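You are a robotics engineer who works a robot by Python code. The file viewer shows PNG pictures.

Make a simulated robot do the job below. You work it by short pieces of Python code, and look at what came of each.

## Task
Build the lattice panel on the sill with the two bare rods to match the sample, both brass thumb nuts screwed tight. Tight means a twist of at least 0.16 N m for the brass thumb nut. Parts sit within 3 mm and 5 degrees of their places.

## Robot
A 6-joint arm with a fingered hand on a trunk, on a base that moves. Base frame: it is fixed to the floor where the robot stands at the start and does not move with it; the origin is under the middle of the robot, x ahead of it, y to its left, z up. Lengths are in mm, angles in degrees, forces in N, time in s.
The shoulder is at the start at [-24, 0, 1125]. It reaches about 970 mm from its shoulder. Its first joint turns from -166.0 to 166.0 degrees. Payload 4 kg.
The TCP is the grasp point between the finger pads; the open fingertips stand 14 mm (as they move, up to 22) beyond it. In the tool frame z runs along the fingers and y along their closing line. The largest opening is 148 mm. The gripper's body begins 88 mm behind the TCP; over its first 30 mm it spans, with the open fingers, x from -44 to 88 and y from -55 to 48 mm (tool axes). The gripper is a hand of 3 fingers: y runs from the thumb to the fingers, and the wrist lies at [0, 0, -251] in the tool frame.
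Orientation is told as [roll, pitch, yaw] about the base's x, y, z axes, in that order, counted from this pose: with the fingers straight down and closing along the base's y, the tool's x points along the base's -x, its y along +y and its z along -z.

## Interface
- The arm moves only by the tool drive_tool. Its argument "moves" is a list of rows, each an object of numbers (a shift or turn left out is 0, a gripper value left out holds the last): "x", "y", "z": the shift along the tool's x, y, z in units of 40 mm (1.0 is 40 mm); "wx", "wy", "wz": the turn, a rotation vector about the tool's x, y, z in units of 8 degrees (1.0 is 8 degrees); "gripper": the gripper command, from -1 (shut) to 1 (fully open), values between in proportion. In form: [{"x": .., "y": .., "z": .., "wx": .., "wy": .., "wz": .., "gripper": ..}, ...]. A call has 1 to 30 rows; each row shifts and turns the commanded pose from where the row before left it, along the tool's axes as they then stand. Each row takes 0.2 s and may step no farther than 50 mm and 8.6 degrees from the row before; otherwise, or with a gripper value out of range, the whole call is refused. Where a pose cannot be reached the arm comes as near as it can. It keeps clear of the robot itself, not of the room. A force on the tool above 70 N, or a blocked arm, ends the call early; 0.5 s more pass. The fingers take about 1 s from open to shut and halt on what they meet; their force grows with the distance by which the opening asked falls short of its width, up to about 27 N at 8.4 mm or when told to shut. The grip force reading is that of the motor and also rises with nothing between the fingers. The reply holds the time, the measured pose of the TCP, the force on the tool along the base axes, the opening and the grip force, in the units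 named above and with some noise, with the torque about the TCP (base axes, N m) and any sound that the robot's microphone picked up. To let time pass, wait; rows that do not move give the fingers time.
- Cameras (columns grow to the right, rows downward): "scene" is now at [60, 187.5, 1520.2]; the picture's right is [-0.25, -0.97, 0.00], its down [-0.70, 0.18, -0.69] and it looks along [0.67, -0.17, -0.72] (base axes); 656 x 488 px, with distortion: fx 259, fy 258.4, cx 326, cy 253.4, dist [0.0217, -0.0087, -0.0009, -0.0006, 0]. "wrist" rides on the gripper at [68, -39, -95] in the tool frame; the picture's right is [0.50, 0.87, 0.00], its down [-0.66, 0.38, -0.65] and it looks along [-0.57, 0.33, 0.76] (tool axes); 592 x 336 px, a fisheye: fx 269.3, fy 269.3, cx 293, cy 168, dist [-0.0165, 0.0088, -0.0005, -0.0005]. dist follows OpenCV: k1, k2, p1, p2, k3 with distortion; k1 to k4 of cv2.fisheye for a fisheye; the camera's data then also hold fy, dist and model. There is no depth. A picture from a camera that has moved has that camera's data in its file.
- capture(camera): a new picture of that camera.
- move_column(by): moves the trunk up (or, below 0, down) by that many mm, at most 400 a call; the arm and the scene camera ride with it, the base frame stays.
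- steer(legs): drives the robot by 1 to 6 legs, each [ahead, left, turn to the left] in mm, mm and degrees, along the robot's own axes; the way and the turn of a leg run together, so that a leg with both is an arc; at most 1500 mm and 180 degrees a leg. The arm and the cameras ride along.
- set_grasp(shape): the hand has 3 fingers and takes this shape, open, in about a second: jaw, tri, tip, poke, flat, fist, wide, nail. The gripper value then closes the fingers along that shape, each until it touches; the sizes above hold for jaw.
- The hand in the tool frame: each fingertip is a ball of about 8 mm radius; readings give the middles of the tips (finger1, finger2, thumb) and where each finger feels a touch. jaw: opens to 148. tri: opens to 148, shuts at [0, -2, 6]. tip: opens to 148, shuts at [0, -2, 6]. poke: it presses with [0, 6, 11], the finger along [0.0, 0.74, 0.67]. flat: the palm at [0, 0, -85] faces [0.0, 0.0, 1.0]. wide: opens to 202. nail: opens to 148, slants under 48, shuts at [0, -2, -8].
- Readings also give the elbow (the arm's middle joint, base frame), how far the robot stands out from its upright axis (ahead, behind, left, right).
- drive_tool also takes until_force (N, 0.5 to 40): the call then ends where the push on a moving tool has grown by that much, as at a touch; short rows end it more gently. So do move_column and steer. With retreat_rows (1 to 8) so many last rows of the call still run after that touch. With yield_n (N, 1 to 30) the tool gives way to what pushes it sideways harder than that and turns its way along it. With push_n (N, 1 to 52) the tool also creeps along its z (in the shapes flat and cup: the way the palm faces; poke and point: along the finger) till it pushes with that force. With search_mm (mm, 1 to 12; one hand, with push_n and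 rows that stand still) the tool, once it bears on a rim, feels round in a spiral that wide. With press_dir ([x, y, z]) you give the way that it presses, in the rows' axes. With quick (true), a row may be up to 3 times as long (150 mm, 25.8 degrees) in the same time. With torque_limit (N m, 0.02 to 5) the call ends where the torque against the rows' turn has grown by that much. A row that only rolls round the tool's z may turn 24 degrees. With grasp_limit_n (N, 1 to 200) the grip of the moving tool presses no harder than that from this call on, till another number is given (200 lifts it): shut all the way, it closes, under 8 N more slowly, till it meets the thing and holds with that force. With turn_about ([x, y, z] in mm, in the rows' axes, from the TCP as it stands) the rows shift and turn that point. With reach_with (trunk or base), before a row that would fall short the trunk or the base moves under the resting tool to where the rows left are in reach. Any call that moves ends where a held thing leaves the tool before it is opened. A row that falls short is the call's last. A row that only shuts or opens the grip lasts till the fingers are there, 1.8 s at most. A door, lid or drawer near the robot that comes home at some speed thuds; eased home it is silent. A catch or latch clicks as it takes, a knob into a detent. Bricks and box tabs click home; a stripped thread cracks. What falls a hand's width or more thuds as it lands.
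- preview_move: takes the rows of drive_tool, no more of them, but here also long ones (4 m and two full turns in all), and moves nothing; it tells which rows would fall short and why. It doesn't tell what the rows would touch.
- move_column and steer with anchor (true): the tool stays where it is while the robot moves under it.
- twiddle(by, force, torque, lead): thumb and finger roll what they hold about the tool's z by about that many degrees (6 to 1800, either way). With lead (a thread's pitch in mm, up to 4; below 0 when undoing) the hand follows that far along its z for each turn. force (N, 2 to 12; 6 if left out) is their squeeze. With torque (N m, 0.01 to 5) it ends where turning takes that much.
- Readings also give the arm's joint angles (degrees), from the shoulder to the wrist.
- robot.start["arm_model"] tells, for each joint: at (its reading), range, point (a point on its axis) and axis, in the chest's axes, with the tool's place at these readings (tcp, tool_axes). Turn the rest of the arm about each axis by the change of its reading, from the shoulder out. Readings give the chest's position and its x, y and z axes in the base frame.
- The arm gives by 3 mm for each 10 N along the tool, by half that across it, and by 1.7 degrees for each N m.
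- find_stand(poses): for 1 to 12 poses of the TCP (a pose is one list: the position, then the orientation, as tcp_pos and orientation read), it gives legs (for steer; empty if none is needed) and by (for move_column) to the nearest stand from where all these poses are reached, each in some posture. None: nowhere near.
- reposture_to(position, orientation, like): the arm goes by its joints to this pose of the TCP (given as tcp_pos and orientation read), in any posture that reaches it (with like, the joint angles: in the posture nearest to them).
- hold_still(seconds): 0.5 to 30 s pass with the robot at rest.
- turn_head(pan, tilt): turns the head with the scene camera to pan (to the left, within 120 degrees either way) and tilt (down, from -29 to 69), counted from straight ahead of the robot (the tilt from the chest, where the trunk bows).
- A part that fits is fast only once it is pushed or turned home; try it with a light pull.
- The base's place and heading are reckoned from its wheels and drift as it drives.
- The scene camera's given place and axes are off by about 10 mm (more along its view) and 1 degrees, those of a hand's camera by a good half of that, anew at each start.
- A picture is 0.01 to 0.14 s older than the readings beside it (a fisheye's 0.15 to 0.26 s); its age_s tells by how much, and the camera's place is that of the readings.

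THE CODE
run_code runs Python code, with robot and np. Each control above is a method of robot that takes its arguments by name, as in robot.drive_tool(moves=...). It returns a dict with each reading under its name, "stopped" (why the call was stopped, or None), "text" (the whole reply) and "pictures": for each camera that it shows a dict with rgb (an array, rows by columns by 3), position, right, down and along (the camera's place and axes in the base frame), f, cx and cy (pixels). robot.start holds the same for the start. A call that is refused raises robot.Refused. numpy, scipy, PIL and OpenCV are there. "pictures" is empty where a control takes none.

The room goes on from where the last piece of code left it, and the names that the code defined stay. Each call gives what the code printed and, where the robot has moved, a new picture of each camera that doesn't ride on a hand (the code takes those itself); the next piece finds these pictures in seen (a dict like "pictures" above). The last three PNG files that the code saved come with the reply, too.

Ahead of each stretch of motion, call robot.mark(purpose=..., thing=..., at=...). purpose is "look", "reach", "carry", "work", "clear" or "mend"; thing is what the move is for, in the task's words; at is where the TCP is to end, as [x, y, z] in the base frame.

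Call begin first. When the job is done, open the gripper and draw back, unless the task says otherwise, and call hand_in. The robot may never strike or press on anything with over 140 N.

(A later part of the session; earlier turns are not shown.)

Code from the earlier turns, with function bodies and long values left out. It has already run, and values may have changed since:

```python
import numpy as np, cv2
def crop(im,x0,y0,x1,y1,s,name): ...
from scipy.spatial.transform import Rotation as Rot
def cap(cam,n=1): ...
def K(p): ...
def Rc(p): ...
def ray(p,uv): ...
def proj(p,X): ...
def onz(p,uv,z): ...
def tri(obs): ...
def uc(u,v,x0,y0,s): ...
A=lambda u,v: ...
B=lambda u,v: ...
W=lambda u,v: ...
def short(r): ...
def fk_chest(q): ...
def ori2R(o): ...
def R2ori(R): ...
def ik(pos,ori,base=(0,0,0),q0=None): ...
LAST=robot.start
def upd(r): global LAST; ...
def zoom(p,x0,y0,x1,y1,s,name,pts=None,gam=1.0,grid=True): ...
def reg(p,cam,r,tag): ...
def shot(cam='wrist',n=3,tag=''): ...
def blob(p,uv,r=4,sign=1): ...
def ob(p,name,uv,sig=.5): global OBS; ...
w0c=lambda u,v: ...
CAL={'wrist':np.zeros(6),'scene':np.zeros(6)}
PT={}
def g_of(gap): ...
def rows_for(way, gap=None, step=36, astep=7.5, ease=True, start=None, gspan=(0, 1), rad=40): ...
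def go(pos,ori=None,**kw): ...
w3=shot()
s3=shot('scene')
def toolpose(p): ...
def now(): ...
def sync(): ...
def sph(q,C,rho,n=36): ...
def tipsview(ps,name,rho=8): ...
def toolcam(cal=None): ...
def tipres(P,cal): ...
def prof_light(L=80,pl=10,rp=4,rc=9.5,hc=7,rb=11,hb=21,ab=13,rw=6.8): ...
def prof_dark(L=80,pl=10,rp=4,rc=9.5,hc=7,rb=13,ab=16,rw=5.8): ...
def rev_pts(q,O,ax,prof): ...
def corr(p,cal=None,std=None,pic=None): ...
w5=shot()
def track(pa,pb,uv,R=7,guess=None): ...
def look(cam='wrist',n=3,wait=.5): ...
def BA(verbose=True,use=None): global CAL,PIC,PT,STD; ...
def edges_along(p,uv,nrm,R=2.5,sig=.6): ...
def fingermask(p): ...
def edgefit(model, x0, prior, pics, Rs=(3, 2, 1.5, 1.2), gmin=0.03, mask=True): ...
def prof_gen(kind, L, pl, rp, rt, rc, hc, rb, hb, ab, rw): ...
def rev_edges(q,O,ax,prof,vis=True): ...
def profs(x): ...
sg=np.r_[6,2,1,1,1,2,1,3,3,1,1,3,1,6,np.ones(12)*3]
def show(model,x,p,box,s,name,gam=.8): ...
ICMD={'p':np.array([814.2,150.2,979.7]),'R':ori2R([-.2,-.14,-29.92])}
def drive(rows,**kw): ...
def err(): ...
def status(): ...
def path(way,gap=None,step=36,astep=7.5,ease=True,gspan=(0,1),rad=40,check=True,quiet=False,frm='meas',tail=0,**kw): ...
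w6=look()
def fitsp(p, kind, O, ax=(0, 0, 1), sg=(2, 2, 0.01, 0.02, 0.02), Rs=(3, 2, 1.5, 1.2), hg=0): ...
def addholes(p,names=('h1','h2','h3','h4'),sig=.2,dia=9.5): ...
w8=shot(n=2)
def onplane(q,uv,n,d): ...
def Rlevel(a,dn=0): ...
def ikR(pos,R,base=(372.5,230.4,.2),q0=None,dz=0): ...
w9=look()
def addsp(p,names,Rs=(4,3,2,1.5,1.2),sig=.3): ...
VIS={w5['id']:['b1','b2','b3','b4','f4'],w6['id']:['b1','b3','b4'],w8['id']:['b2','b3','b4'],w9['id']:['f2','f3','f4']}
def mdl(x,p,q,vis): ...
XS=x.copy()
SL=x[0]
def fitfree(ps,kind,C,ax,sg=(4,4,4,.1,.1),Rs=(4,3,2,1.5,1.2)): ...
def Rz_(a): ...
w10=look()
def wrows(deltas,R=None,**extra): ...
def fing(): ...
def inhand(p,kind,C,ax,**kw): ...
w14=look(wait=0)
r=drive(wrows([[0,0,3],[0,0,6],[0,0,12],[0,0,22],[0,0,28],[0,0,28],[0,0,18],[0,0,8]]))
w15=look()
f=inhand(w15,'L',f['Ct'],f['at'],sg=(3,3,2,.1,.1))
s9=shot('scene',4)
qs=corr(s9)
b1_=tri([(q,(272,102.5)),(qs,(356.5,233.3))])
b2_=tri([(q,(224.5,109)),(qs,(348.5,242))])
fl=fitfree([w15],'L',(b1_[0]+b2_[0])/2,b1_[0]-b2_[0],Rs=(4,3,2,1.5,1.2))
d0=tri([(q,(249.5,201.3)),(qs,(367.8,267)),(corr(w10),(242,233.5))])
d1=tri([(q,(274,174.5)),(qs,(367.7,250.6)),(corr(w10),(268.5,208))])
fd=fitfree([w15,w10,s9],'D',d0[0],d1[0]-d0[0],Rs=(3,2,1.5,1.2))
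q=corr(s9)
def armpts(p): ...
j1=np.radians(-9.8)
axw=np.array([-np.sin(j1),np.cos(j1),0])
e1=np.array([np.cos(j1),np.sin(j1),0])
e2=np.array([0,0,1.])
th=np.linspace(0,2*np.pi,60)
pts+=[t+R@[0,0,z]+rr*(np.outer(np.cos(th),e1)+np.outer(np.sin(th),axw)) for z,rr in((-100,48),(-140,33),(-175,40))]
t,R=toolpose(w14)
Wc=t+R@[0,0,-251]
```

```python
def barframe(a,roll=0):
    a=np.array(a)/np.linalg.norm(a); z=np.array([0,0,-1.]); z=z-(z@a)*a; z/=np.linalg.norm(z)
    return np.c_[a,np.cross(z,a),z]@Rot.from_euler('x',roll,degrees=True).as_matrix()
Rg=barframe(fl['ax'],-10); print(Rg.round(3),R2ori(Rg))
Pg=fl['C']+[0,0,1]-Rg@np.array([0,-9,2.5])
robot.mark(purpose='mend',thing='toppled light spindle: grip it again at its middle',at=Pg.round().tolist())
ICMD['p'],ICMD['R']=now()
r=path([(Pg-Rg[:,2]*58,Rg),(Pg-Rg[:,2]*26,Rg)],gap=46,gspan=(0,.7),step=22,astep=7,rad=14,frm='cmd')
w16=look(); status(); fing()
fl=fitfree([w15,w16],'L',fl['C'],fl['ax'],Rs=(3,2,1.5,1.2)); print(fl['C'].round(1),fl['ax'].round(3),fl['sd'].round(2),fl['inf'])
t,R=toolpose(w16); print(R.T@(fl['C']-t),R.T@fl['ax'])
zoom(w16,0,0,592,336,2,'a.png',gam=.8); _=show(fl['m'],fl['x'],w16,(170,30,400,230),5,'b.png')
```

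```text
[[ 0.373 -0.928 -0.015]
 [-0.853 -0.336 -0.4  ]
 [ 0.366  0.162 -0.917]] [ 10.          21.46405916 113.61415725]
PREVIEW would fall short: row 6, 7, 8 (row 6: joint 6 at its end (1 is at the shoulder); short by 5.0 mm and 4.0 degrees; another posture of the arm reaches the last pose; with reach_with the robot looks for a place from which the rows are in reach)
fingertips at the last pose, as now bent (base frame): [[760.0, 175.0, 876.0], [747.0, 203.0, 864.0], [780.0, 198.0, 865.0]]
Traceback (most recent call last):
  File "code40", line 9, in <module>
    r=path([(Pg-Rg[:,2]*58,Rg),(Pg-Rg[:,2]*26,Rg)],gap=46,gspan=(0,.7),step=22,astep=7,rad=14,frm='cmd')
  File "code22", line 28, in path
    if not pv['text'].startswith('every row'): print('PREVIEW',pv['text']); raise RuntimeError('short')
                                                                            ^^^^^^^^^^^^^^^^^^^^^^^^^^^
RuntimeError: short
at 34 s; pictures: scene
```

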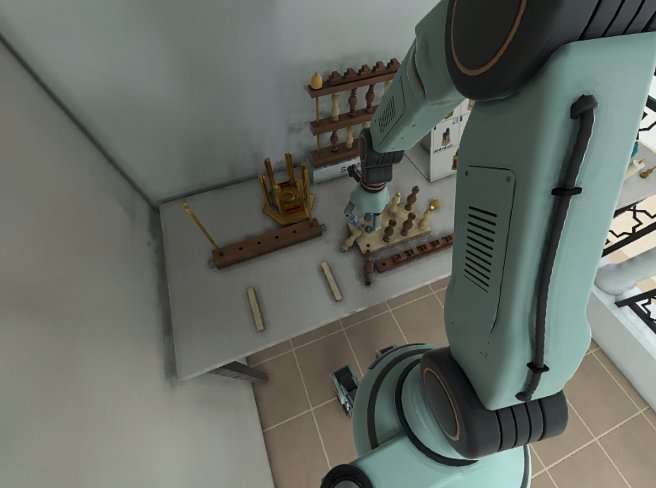

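```python
qn=[10.7,29,110,3,30,100]
for roll in(-10,-5,0):
  for dz in(0,-100,-200):
    Rg=barframe(fl['ax'],roll); Pg=fl['C']-Rg@np.array([0,-9,2.5])
    print(roll,dz,ikR(Pg,Rg,q0=qn,dz=dz)[:2],ikR(Pg-Rg[:,2]*58,Rg,q0=qn,dz=dz)[:2])
Rg=barframe(-fl['ax'],0); print('mirror',ikR(fl['C'],Rg,q0=[10.7,29,110,3,30,-50])[:2])
Rd=barframe(fd['ax'],0); print('dark',ikR(fd['C'],Rd,q0=qn)[:2],ikR(fd['C'],barframe(-fd['ax'],0),q0=[10.7,29,110,3,30,-50])[:2])
print(LAST['joint angles'])
```

```text
-10 0 (array([ -7.,  32., 121., -48.,  34., 209.]), np.float64(0.0)) (array([-10.,  25., 120., -40.,  40., 203.]), np.float64(0.0))
-10 -100 (array([ -7.,  18., 121., -36.,  44., 195.]), np.float64(0.0)) (array([-11.,  13., 118., -31.,  52., 191.]), np.float64(0.0))
-10 -200 (array([ -8.,   8., 116., -29.,  57., 184.]), np.float64(0.0)) (array([-11.,   4., 111., -27.,  66., 182.]), np.float64(0.0))
-5 0 (array([ -6.,  30., 125., -57.,  28., 217.]), np.float64(0.0)) (array([-10.,  22., 125., -46.,  33., 208.]), np.float64(0.0))
-5 -100 (array([ -7.,  16., 125., -40.,  37., 197.]), np.float64(0.0)) (array([-10.,   9., 123., -34.,  46., 192.]), np.float64(0.0))
-5 -200 (array([ -7.,   5., 120., -30.,  51., 184.]), np.float64(0.0)) (array([-10.,   0., 115., -27.,  60., 182.]), np.float64(0.0))
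0 0 (array([ -5.,  29., 129., -70.,  22., 229.]), np.float64(0.0)) (array([ -9.,  20., 130., -55.,  27., 215.]), np.float64(0.0))
0 -100 (array([ -6.,  14., 129., -44.,  31., 201.]), np.float64(0.0)) (array([ -9.,   6., 127., -36.,  39., 194.]), np.float64(0.0))
0 -200 (array([ -6.,   2., 123., -31.,  45., 184.]), np.float64(0.0)) (array([ -9.,  -3., 120., -28.,  54., 182.]), np.float64(0.0))
mirror (array([ -6.,  30., 127., -68.,  23.,  47.]), np.float64(0.0))
dark (array([  6.,  23., 146.,  26.,  -6.,  85.]), np.float64(0.0)) (array([  6.,  23., 146.,  25.,  -6., -95.]), np.float64(0.0))
[10.4, 22.4, 0.0, 118.8, 2.5, 31.3, 101.9]
at 34 s; pictures: none, as the robot has not moved
```

```python
Rg=barframe(fl['ax'],-10); Pg=fl['C']+[0,0,1]-Rg@np.array([0,-9,2.5])
st=now()
r1,p1,R1=rows_for([((765,192,930),Rz_(26)@st[1])],gap=46,step=16,astep=8,ease=False,start=st)
r2=[{'wz':-23.5/8}]*9; R2=R1@Rz_(-23.5*9)
r3,p3,R3=rows_for([(Pg-Rg[:,2]*62,Rg),(Pg-Rg[:,2]*26,Rg)],step=20,astep=8.2,start=(p1,R2),rad=14)
rows=r1+r2+r3; print(len(rows),R2ori(R2))
pv=robot.preview_move(moves=rows); print(pv['text'])
if pv['text'].startswith('every') and len(rows)<=30:
    ICMD['p'],ICMD['R']=st
    r=drive(rows)
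    w16=look(); status(); fing(); print(LAST['joint angles'])
    fl=fitfree([w15,w16],'L',fl['C'],fl['ax'],Rs=(3,2,1.5,1.2)); print(fl['C'].round(1),fl['ax'].round(3),fl['sd'].round(2),fl['inf'])
    t,R=toolpose(w16); print(R.T@(fl['C']-t),R.T@fl['ax'])
    zoom(w16,0,0,592,336,2,'a.png',gam=.8); _=show(fl['m'],fl['x'],w16,(170,30,400,230),5,'b.png')
```

```text
26 [-8.97704307e-02 -1.77311093e-02  3.33894773e+01]
every row is in reach
fingertips at the last pose, as now bent (base frame): [[760.0, 175.0, 876.0], [747.0, 203.0, 864.0], [780.0, 198.0, 865.0]]
t 39.6 stop None | pose [762.4 195.3 874.1] [  9.79  21.22 113.7 ] err [ 0.12  1.02  0.79  0.31 -0.08  0.17] F [-0.2, -0.1, -0.2] T [0.03, 0.03, -0.03] gap 46.2 0.1
   tips [[26.9, 15.0, 6.0], [-26.5, 15.6, 6.1], [0.2, -31.8, 6.0]] touch None gap 46.2 force 0.1 F [-0.2, -0.1, -0.2]
[-8.6, 28.4, 0.0, 120.7, -43.5, 36.2, -154.7]
[769.2 186.2 844.2] [ 0.369 -0.863  0.347] [0.16 0.08 0.35 0.   0.01] (439, 0.4)
[-0.48963905 -8.03002449 30.99524003] [0.9998225  0.00631626 0.01775037]
at 40 s; pictures: scene, a.png, b.png
```

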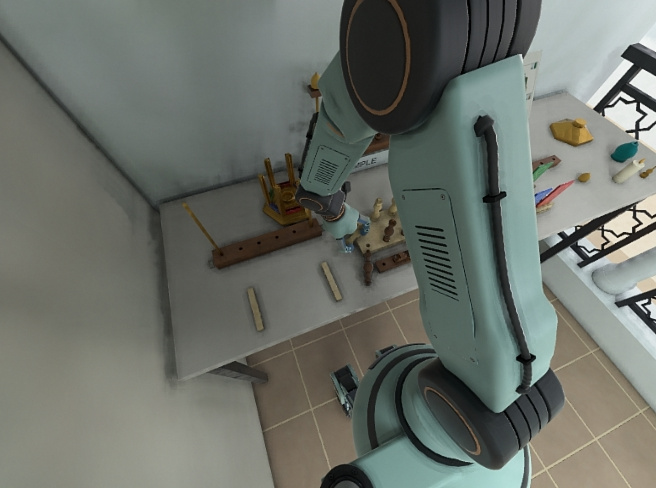

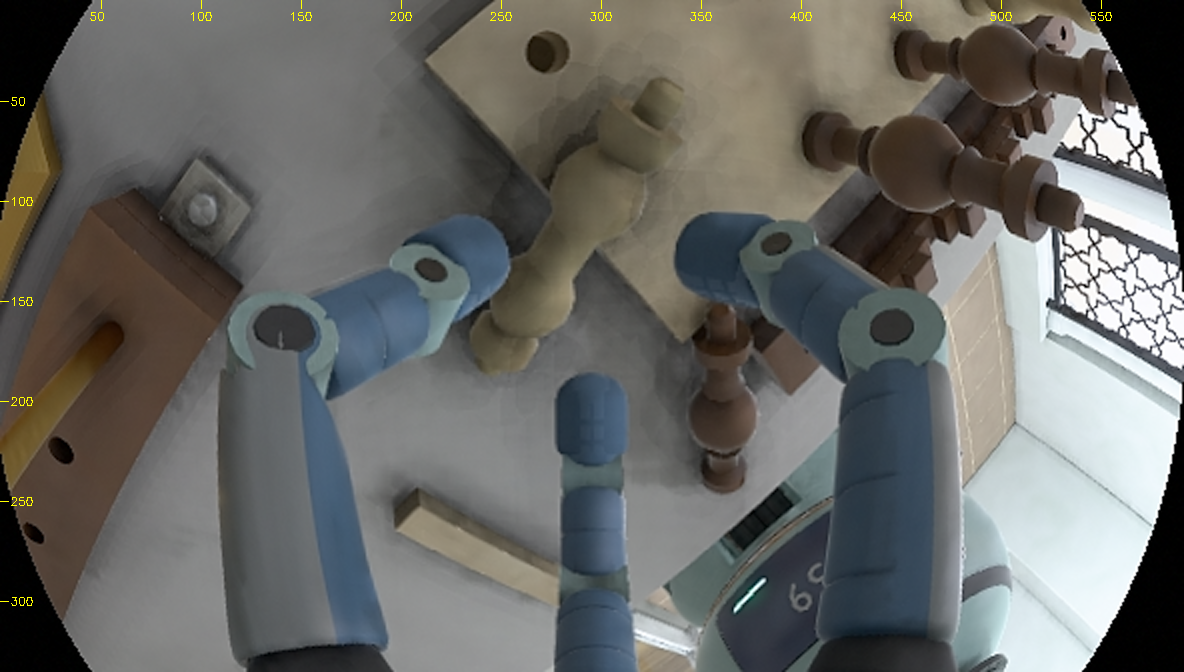

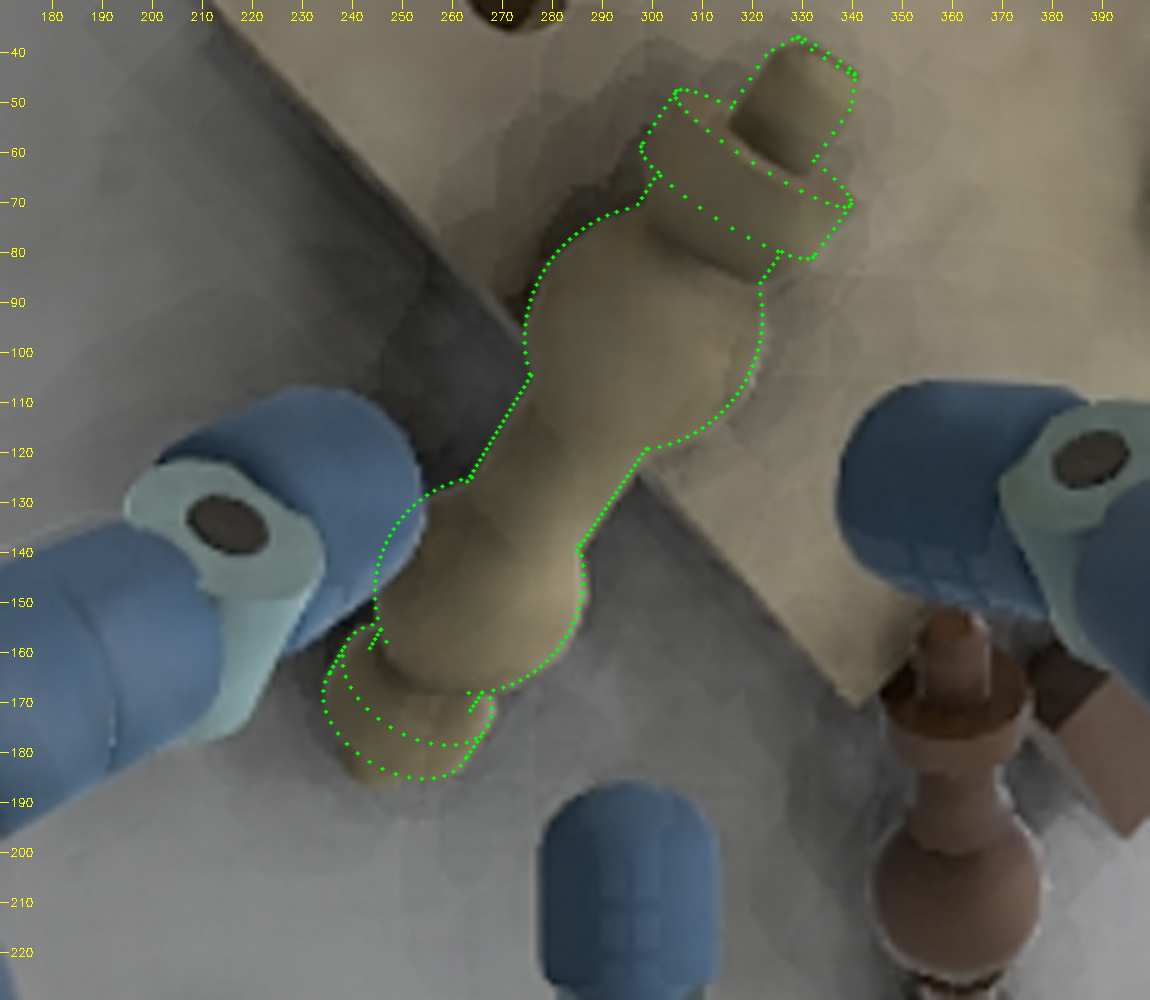

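```python
addsp(w16,['f2','f3']); ob(w16,'blkBL',W(425,62),.6); ob(w16,'hb1',W(546.5,51),.5); addholes(w16,('h3','h4'),.3); ob(w16,'rodR',W(110,333),1)
_=BA(verbose=['h1','h4','mb1','mf2','mf4','rodRtop','tL','blkBL','hb1']); print(tipres(PT,CAL).round(1))
XS[5]=9; PROF=profs(XS)
fl=fitfree([w15,w16],'L',fl['C'],fl['ax'],Rs=(2,1.5,1.2)); print(fl['C'].round(1),fl['ax'].round(3),fl['sd'].round(2),fl['inf'])
fd=fitfree([w15,w10,w16],'D',fd['C'],fd['ax'],Rs=(3,2,1.5,1.2)); print(fd['C'].round(1),fd['ax'].round(3),fd['sd'].round(2),fd['inf'])
t,R=toolpose(w16); print(R.T@(fl['C']-t),R.T@fl['ax'])
zoom(w16,390,5,560,130,8,'a.png',gam=.7,pts=np.vstack([rev_pts(corr(w16),PT['m'+n]-[0,0,SL/2],[0,0,1],PROF['D']) for n in('f2','f3')]));
```

```text
22 f2 [0.51 0.98] (252, 0.22) | 22 f3 [0.5  1.08] (239, 0.28) | 
h4 [0.96 3.79] 
cost 47.2 n 451
wrist [ 0.09  0.36  0.47 -1.7  -0.91 -4.36] [0.07 0.08 0.08 0.24 0.32 0.5 ]
scene [-0.82 -0.17  0.41  0.46  2.37  0.91] [0.3  0.26 0.18 3.78 4.32 3.32]
{0: [2.62, 5.62, 0.26]}
pic 12 wrist [-0.02 -0.02  0.01  0.2  -0.08  0.33]
pic 14 wrist [-0.    0.    0.01 -0.01 -0.07 -0.04]
pic 15 wrist [ 0.01 -0.   -0.01 -0.17 -0.02 -0.27]
pic 22 wrist [-0.01 -0.01 -0.02  0.23 -0.1  -0.32]
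blkBL [832.2 177.9 840.8] [0.2 0.2 0.6]
h1 [856.9 503.5 850.7] [0.7 1.2 0.6]
h4 [854.5 341.3 850.8] [0.4 0.6 0.6]
hb1 [812.2 153.  840.8] [0.2 0.2 0.7]
mb1 [812.  152.8 883.4] [0.2 0.2 0.4]
mf2 [731.4  94.2 883.5] [0.3 0.3 0.4]
mf4 [730.1 -25.7 883.4] [0.4 0.5 0.4]
rodRtop [ 853.6  287.2 1072.4] [0.5 0.6 0.7]
tL [660.6 138.5 836.2] [0.6 0.4 0.8]
[(14, 'blkBL', [-0.52, 0.81]), (15, 'mb3', [-0.84, 0.16]), (22, 'rodR', [1.57, -0.27])]
[-0.6 -0.5 -0.1 -0.1 -1.5 -1.5 -0.8  1.2 -1.  -0.4 -0.3  0.6]
[770.  186.2 844.4] [ 0.371 -0.856  0.36 ] [0.14 0.07 0.31 0.   0.  ] (472, 0.32)
[664.2 186.2 834.2] [ 0.885 -0.443  0.142] [0.55 0.09 0.45 0.   0.  ] (597, 0.4)
[-0.08340081 -8.72804509 30.77336271] [0.9999893  0.00405975 0.00221832]
at 40 s; pictures: a.png
```

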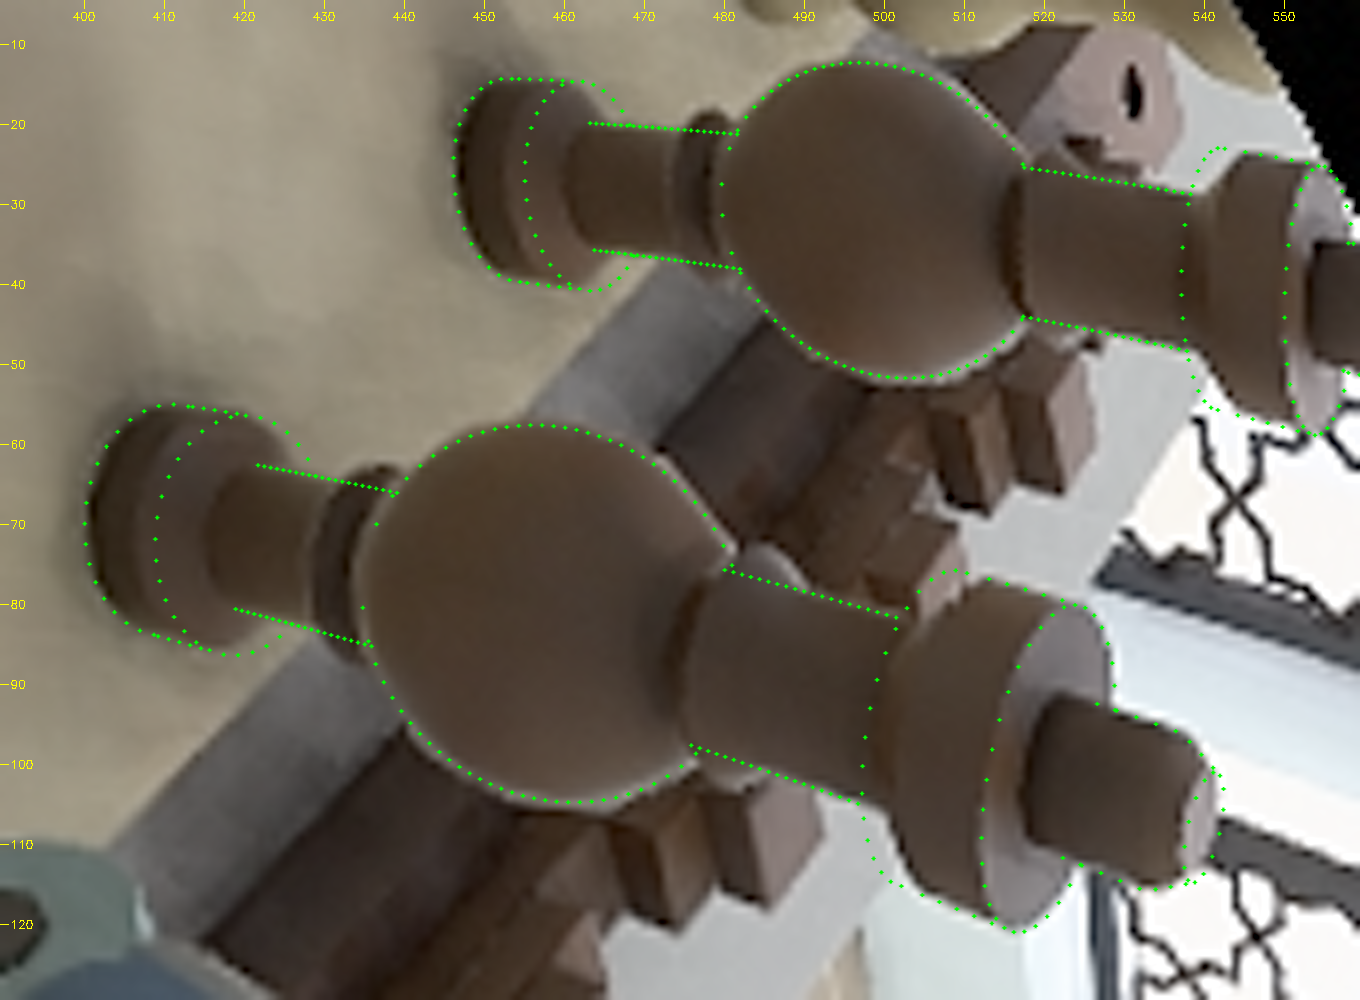

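```python
def prof_gen(kind,L,pl,rp,rt,rc,hc,rb,hb,ab,rw):
    d=np.r_[np.linspace(-pl,-pl+3,7),np.linspace(-pl+3.3,-.05,12),np.linspace(0,hc,14),np.linspace(hc+.3,L/2,90)]
    bul=rb*np.sqrt(np.clip(1-((d-(hb if kind=='L' else L/2))/ab)**2,0,1))
    body=np.maximum.reduce([np.full_like(d,rw),bul,rc-(d-hc)*(1.25 if kind=='D' else .9)]+([8.2*np.sqrt(np.clip(1-((d-25.3)/2.6)**2,0,1))] if kind=='D' else []))
    r=np.where(d<0,np.minimum(rp,rt+(d+pl)*(rp-rt)/3),np.where(d<=hc+1e-6,rc,body))
    h=np.r_[d,L-d[-2::-1]]; r=np.r_[r,r[-2::-1]]
    return h,r,[(0,rc),(hc,rc),(L-hc,rc),(L,rc),(L+pl,rt)]
VIS[w16['id']]=['f2','f3']; VIS[w10['id']]=['f2','b3']
x0=XS.copy(); x0[5]=6.3; x0[13]=0
x,sd,inf,T=edgefit(mdl,x0,lambda x:(x-x0)/sg[:14],[w5,w6,w8,w9,w10,w16],Rs=(1.5,1.2))
np.set_printoptions(suppress=True,linewidth=160); print(x.round(2),inf); XS=x.copy(); PROF=profs(x); SL=x[0]
fl=fitfree([w15,w16],'L',np.r_[fl['C'][:2],845.6],fl['ax'],sg=(3,3,.1,.1,.1),Rs=(2,1.5,1.2)); print(fl['C'].round(1),fl['ax'].round(3),fl['inf'])
t,R=toolpose(w16); print(R.T@(fl['C']-t),R.T@fl['ax'])
Pg=fl['C']-R@np.array([0,-8.6,2.6])
r=go(Pg,R,step=8,frm='meas',until_force=3)
w17=look(); status(); fing()
f=inhand(w17,'L',(0,-8.6,2.6),R.T@fl['ax'],sg=(2,2,1,.05,.05))
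_=show(f['m'],f['x'],w17,(170,60,400,260),5,'b.png')
```

```text
[85.1  11.18  4.85  3.29 10.29  6.51 12.07 23.56 13.3   7.41 13.94 15.24  6.14 -0.08] (3999, 0.23)
[770.5 186.3 845.4] [ 0.373 -0.855  0.361] (474, 0.35)
[ 0.40149169 -8.97653835 29.80809509] [0.99999676 0.00194826 0.00163512]
t 41.2 stop None | pose [763.1 182.7 849.3] [  9.88  21.24 113.67] err [ 0.8  -0.52  0.91  0.25 -0.01  0.1 ] F [0.6, 0.9, -0.1] T [0.0, 0.0, 0.04] gap 46.2 0.0
t 41.7 stop None | pose [763.1 183.  849.6] [  9.83  21.26 113.68] err [ 0.78 -0.25  1.16  0.25 -0.06  0.13] F [-0.2, -0.2, -0.3] T [-0.03, -0.01, 0.02] gap 46.2 0.1
   tips [[26.9, 15.0, 6.0], [-26.5, 15.6, 6.1], [0.2, -31.8, 6.0]] touch None gap 46.2 force 0.1 F [-0.2, -0.2, -0.3]
in tool [-0.7 -9.2  0.4] [ 1.    -0.001 -0.024] world [771.3 186.5 847.5] [ 0.375 -0.844  0.384] [0.16 0.08 0.3  0.   0.  ] (257, 0.3)
at 42 s; pictures: scene, b.png
```

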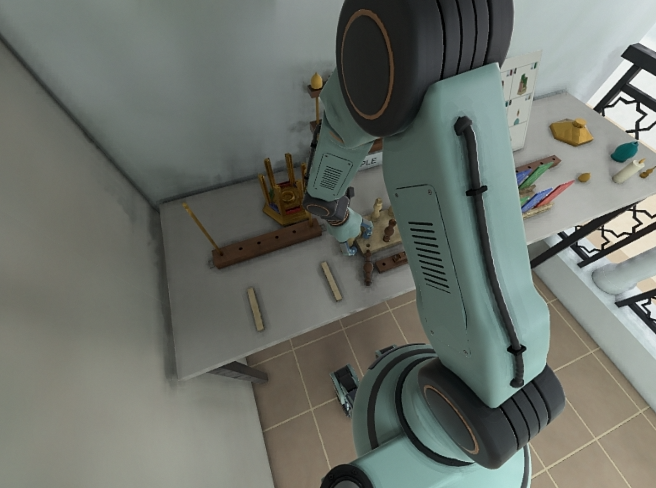

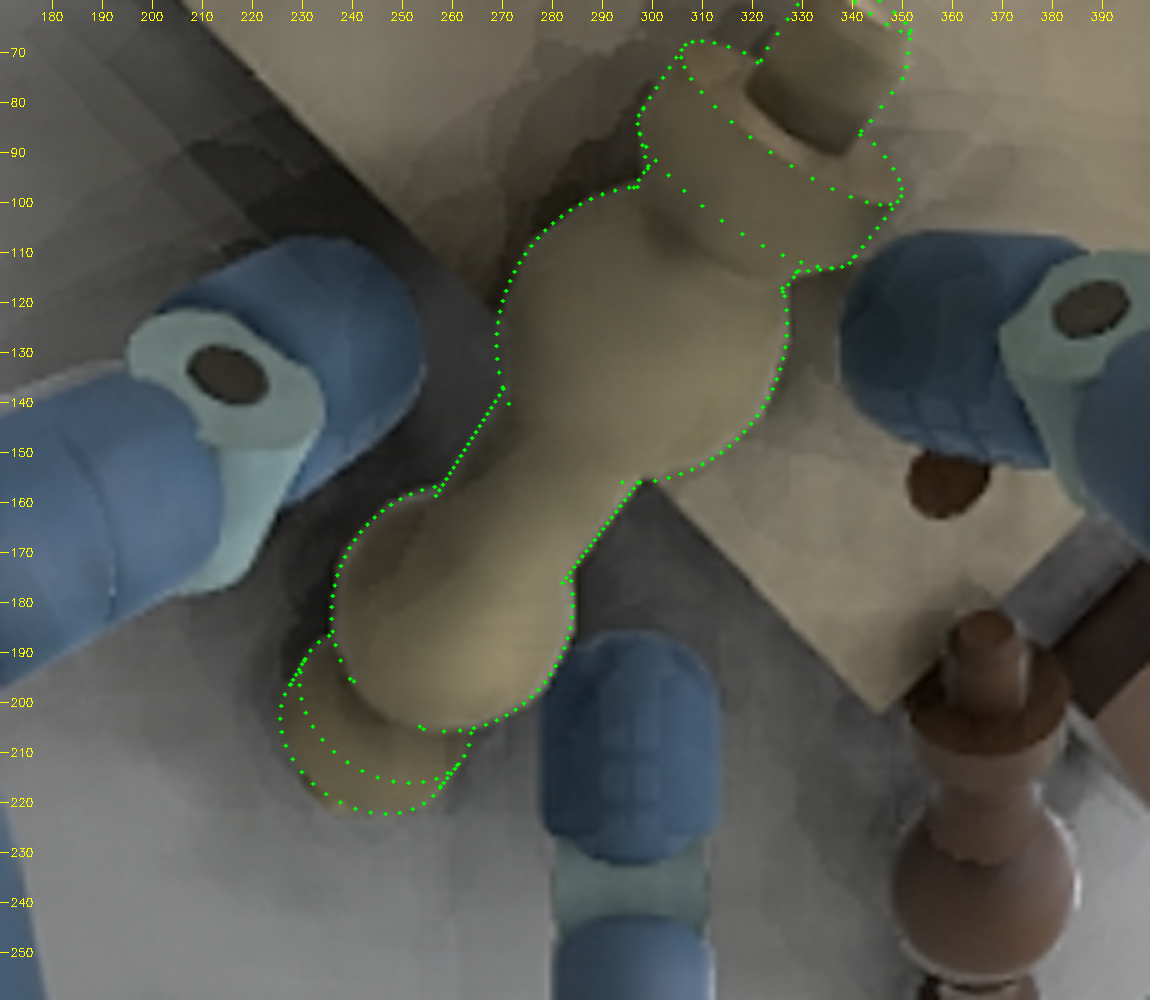

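```python
r=drive([{'y':-.3/40,'gripper':g_of(42.6)},{'y':-.3/40,'gripper':g_of(39.2)},{'y':-.1/40,'gripper':g_of(35.8)},{'y':-.01/40,'gripper':g_of(32.4)}]); fing()
r=drive([{'gripper':g_of(29.2)}]); fing()
r=drive([{'gripper':g_of(26)}]); fing()
w18=look(); status(); fing(); print(LAST.get('mean force'))
f=inhand(w18,'L',f['Ct'],f['at'],sg=(2,2,2,.05,.05))
_=show(f['m'],f['x'],w18,(170,60,400,260),5,'b.png')
```

```text
tips [[7.0, 7.3, 1.3], [-7.4, 6.2, 1.1], [0.3, -20.0, 4.0]] touch [[8.0, 2.5, 0.6], [-9.3, 3.3, 0.5], [0.2, -14.1, 2.8]] gap 26.8 force 3.7 F [0.7, 0.2, -0.7]
   tips [[18.7, 11.0, 6.1], [-18.2, 10.5, 6.0], [-0.1, -23.6, 6.7]] touch None gap 29.0 force 0.0 F [0.1, 0.1, 0.1]
   tips [[7.9, 4.5, 1.1], [-7.7, 4.1, 0.4], [-0.5, -11.9, 2.0]] touch None gap 20.4 force 3.7 F [-0.4, -0.1, -0.6]
t 45.5 stop None | pose [763.1 183.  849.6] [  9.83  21.26 113.69] err [ 0.12 -0.49  1.27  0.25 -0.06  0.13] F [-0.5, 0.4, 0.5] T [0.01, 0.02, 0.01] gap 24.4 1.1
   tips [[15.6, 9.1, 5.4], [-15.5, 8.0, 3.9], [0.1, -18.6, 4.9]] touch None gap 24.4 force 1.1 F [-0.5, 0.4, 0.5]
[0.17, 0.0, 0.13]
in tool [-3.6 -8.4  1.9] [ 0.999 -0.012  0.049] world [769.6 188.2 845.2] [ 0.384 -0.868  0.316] [0.43 0.18 0.84 0.01 0.01] (76, 0.26)
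at 46 s; pictures: scene, b.png
```

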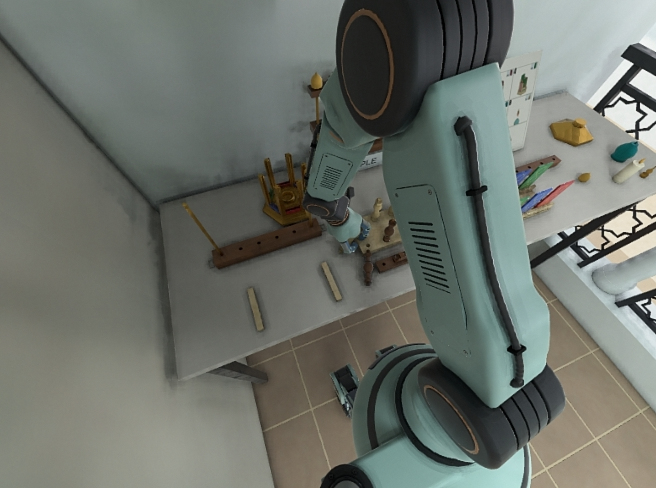

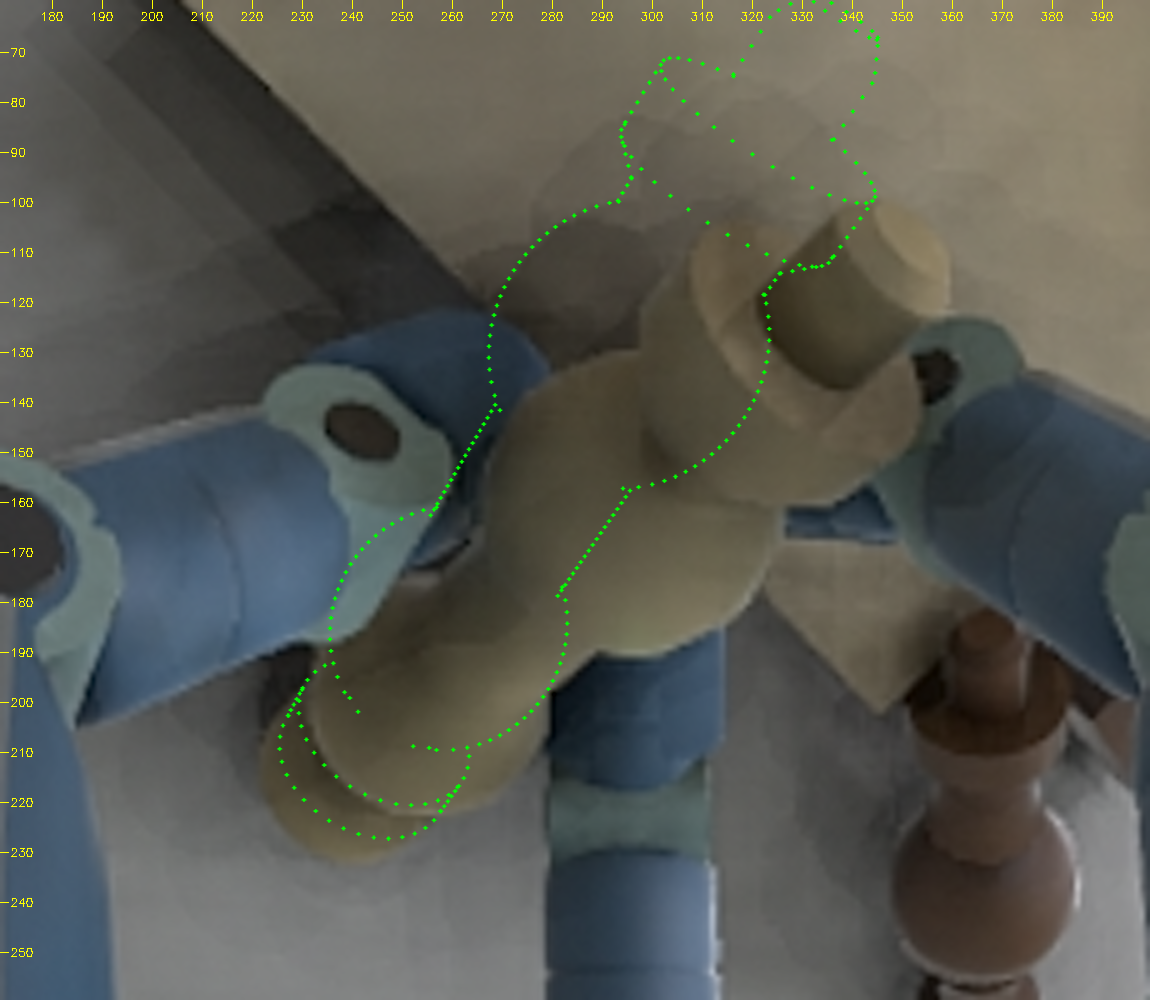

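```python
f=inhand(w18,'L',(-4,-7,-12),(.96,0,-.28),sg=(5,5,5,.2,.2),Rs=(6,5,4,3,2,1.5))
_=show(f['m'],f['x'],w18,(170,60,400,260),4,'a.png')
r=drive([{'gripper':g_of(30),'z':.001},{'gripper':g_of(34),'z':-.001},{'gripper':g_of(38),'z':.001},{'gripper':g_of(42),'z':-.001},{'gripper':g_of(46),'z':.001}]); fing()
w19=look(); status(); fing()
f=inhand(w19,'L',(0,-8.6,2.6),(1,0,0),sg=(4,4,2,.1,.05),Rs=(6,5,4,3,2,1.5))
_=show(f['m'],f['x'],w19,(170,40,400,260),5,'b.png')
```

```text
in tool [-7.4 -7.4 -9.9] [ 0.976  0.049 -0.214] world [767.3 195.7 854.8] [ 0.322 -0.765  0.558] [0.24 0.09 0.4  0.   0.  ] (166, 0.27)
   tips [[25.8, 14.6, 5.5], [-27.2, 15.2, 5.4], [-0.6, -31.4, 6.2]] touch None gap 44.3 force 0.1 F [-0.4, 0.0, -0.4]
t 48.5 stop None | pose [763.1 182.9 849.6] [  9.83  21.26 113.69] err [ 0.13 -0.48  1.31  0.25 -0.06  0.13] F [0.2, 0.1, 0.1] T [-0.01, -0.01, -0.01] gap 44.7 0.0
   tips [[26.8, 15.1, 5.9], [-27.2, 15.2, 5.4], [-0.6, -31.4, 6.2]] touch None gap 44.7 force 0.0 F [0.2, 0.1, 0.1]
in tool [-2.5 -6.   6.5] [0.996 0.006 0.09 ] world [767.7 184.5 841.8] [ 0.366 -0.888  0.279] [0.35 0.13 0.7  0.01 0.01] (151, 0.49)
at 48 s; pictures: scene, a.png, b.png
```

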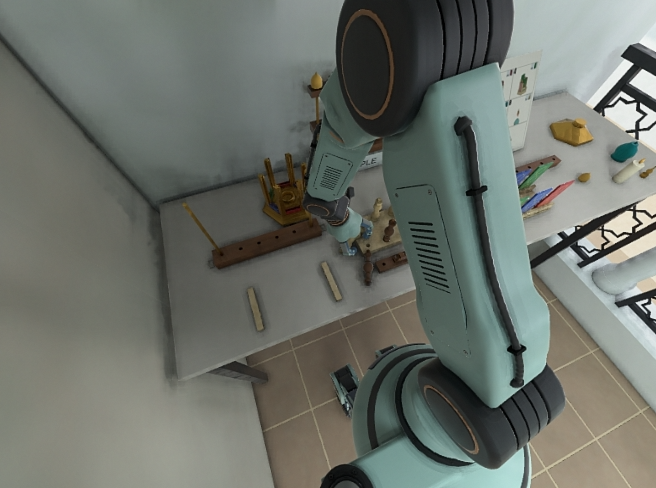

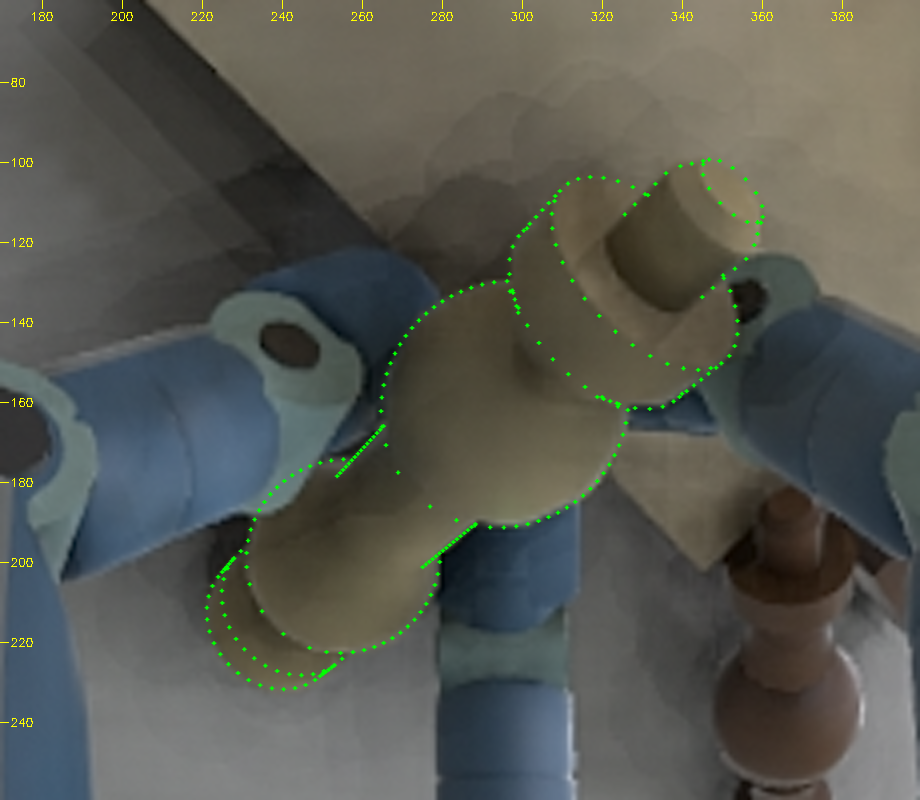

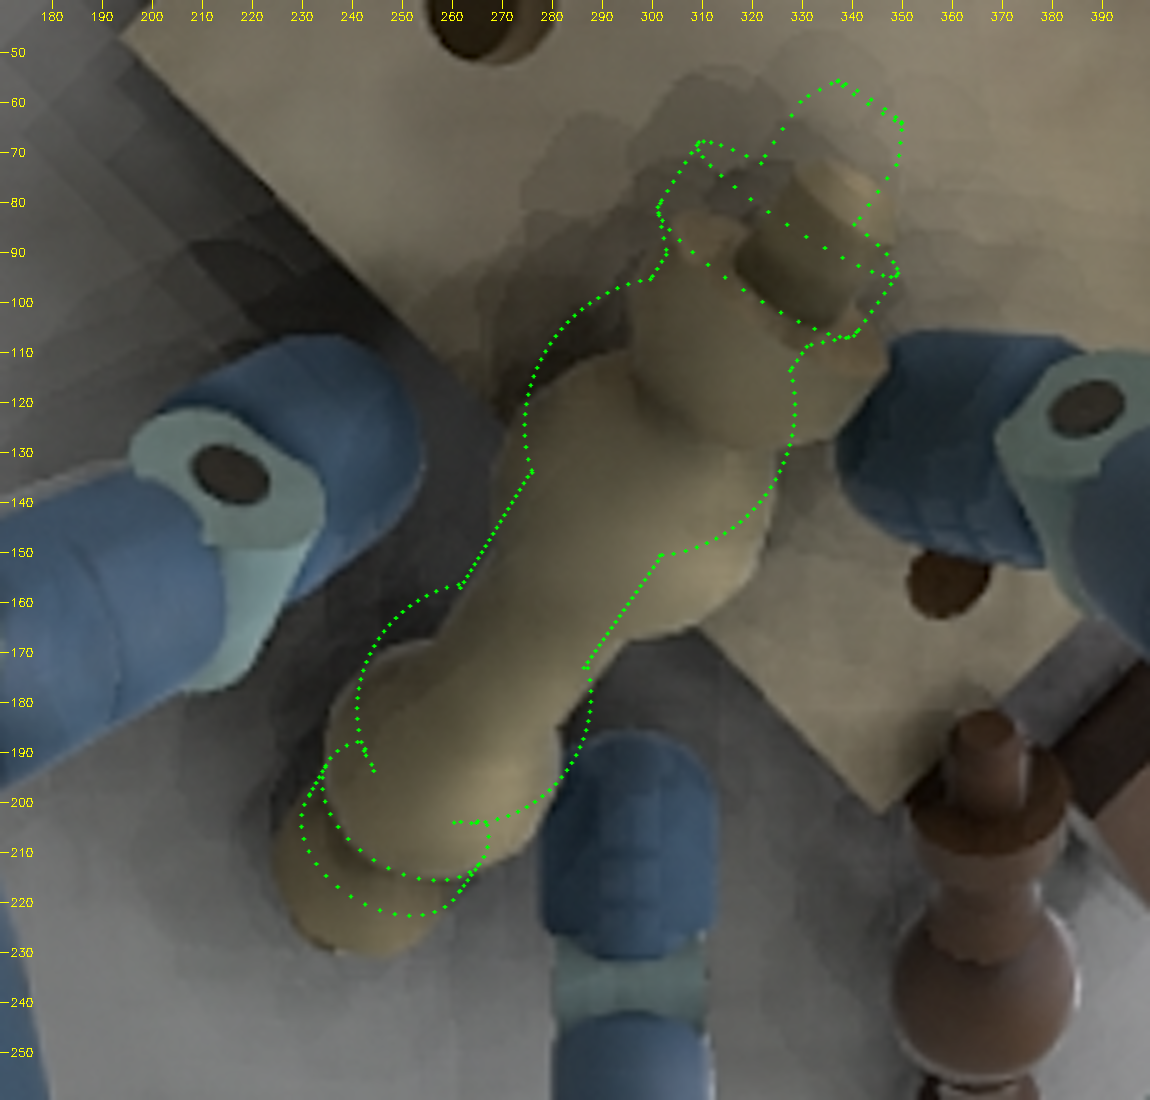

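```python
f=inhand(w19,'L',(-7,-7,1),(1,0,-.03),sg=(4,4,1,.1,.05),Rs=(5,4,3,2,1.5))
_=show(f['m'],f['x'],w19,(170,40,400,260),5,'b.png')
C,a=f['C'],f['ax']
print('low collar edge z',C[2]-42.5*a[2]-10.3*np.sqrt(1-a[2]**2),'peg',C[2]-53.7*a[2]-3.3*np.sqrt(1-a[2]**2),'bulb',(C+19*a).round(1))
```

```text
in tool [-5.6 -7.7 -1.9] [ 1.     0.011 -0.024] world [768.2 191.1 848.1] [ 0.365 -0.847  0.386] [0.2  0.09 0.37 0.   0.01] (250, 0.3)
low collar edge z 822.1486379839787 peg 824.2838350810182 bulb [775.1 175.  855.4]
at 48 s; pictures: b.png
```

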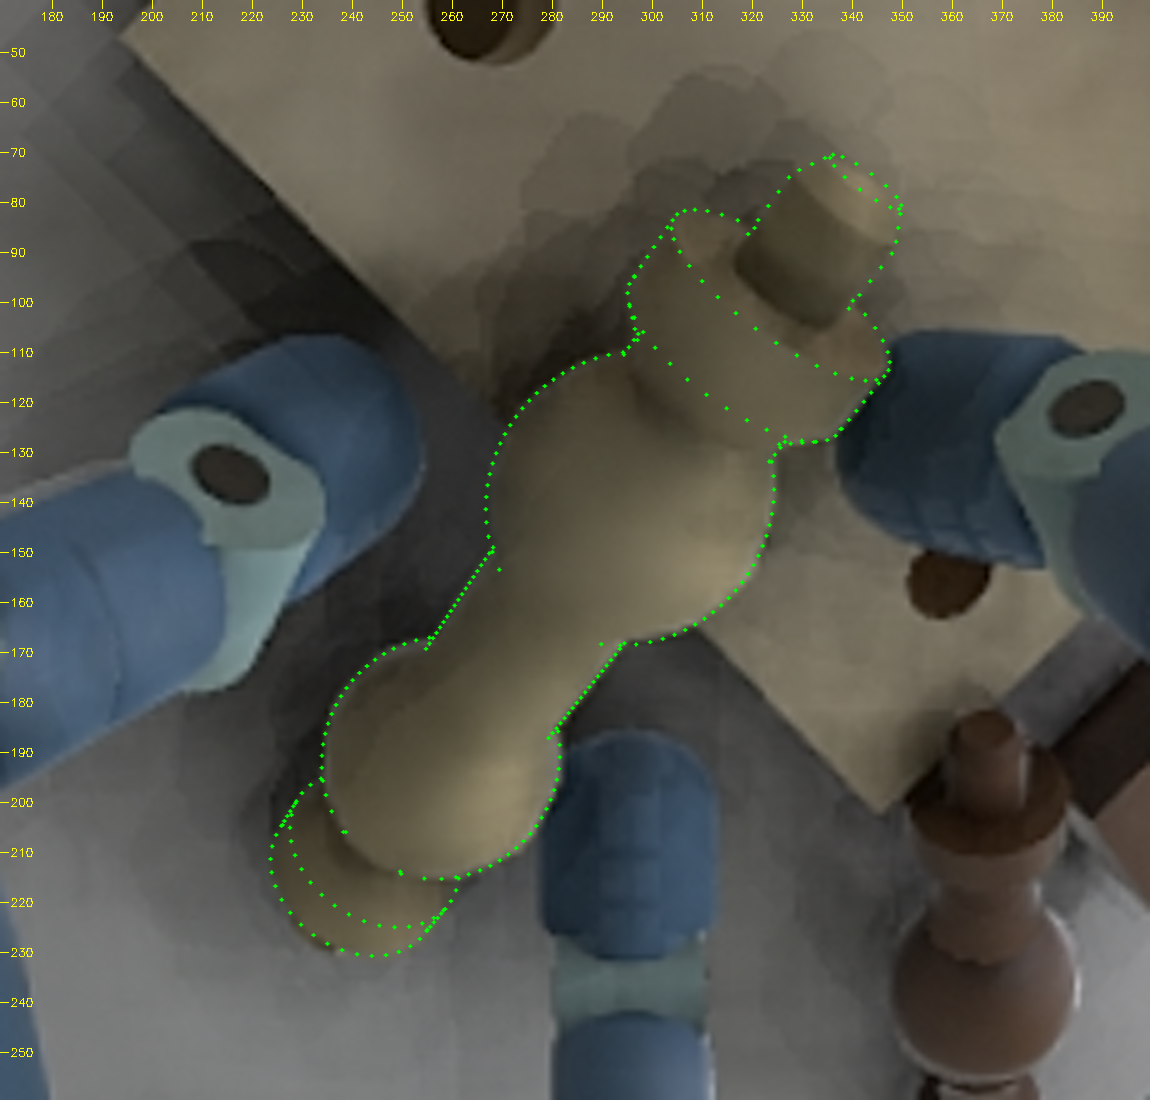

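```python
t,R=now(); Pg=t+R@np.array([-7,1.1,-4.5])
r=go(Pg,R,step=4,frm='meas',ease=False,tail=1)
w20=look(); status()
f=inhand(w20,'L',(1,-8.5,3),(1,0,-.02),sg=(3,3,1,.1,.05),Rs=(4,3,2,1.5))
t2,R2=now(); print('moved',R.T@(t2-t))
```

```text
t 49.3 stop None | pose [759.5 191.  849.4] [  9.69  21.27 113.61] err [ 0.03  0.12 -0.67  0.29 -0.19  0.11] F [1.1, -0.1, 0.7] T [0.02, 0.01, 0.02] gap 44.7 0.1
t 49.8 stop None | pose [759.5 190.8 849.3] [  9.71  21.25 113.6 ] err [ 0.08 -0.04 -0.74  0.3  -0.16  0.09] F [-0.3, -0.2, -0.5] T [0.0, -0.03, -0.01] gap 44.7 0.1
in tool [ 1.  -8.1  1.5] [ 1.     0.011 -0.024] world [767.4 192.1 847. ] [ 0.364 -0.848  0.386] [0.18 0.08 0.34 0.   0.01] (253, 0.32)
moved [-8.15239285  0.63900907 -2.77711536]
at 50 s; pictures: scene
```

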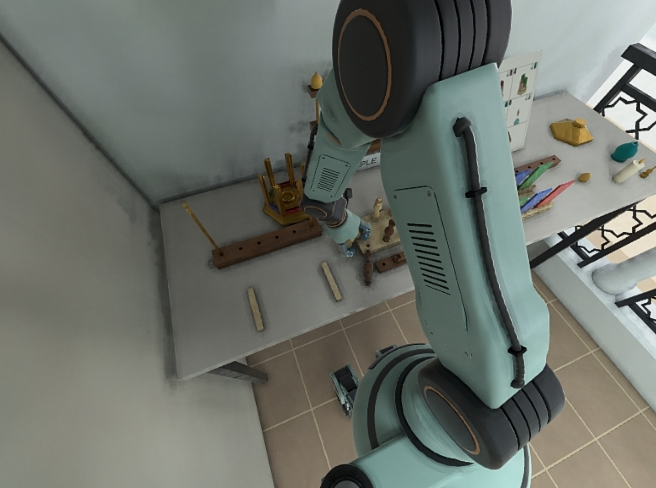

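```python
r=drive([{'z':-1.7/40,'x':.5/40},{'x':0.},{'gripper':-1}],grasp_limit_n=6); status(); fing()
w21=look(); fing(); print(LAST.get('mean force'))
upd(robot.hold_still(seconds=.5)); fing()
w21=look(wait=0)
f=inhand(w21,'L',(0,-7,2),(1,0,0),sg=(3,3,3,.1,.1),Rs=(6,5,4,3,2,1.5))
_=show(f['m'],f['x'],w21,(170,40,400,260),5,'b.png')
```

```text
t 51.6 stop None | pose [760.1 190.4 852.2] [  9.79  21.29 113.71] err [ 0.46 -0.7   0.47  0.24 -0.11  0.17] F [0.4, 0.3, 0.1] T [0.01, 0.01, -0.01] gap 19.2 0.1
   tips [[10.1, 7.1, 5.9], [-11.7, 6.9, 6.8], [0.4, -24.1, 5.4]] touch [[13.9, 2.6, 5.1], [-13.3, 1.6, 6.0], [0.2, -17.2, 7.8]] gap 19.2 force 0.1 F [0.4, 0.3, 0.1]
   tips [[6.3, 4.6, 7.3], [-7.0, 5.4, 6.7], [0.4, -24.1, 5.4]] touch [None, None, [-0.9, -17.8, 7.1]] gap 11.3 force 5.5 F [-0.3, 0.3, 1.3]
[-0.64, 0.25, 0.38]
   tips [[5.3, 2.7, 4.8], [-6.9, 4.0, 6.2], [0.2, -21.7, 6.0]] touch [None, None, [0.1, -16.1, 6.3]] gap 14.2 force 6.1 F [-0.2, -0.3, -1.0]
in tool [-0.4 -9.   2.9] [0.997 0.081 0.002] world [768.3 192.7 848. ] [ 0.298 -0.879  0.373] [0.19 0.1  0.37 0.   0.01] (186, 0.34)
at 53 s; pictures: scene, b.png
```

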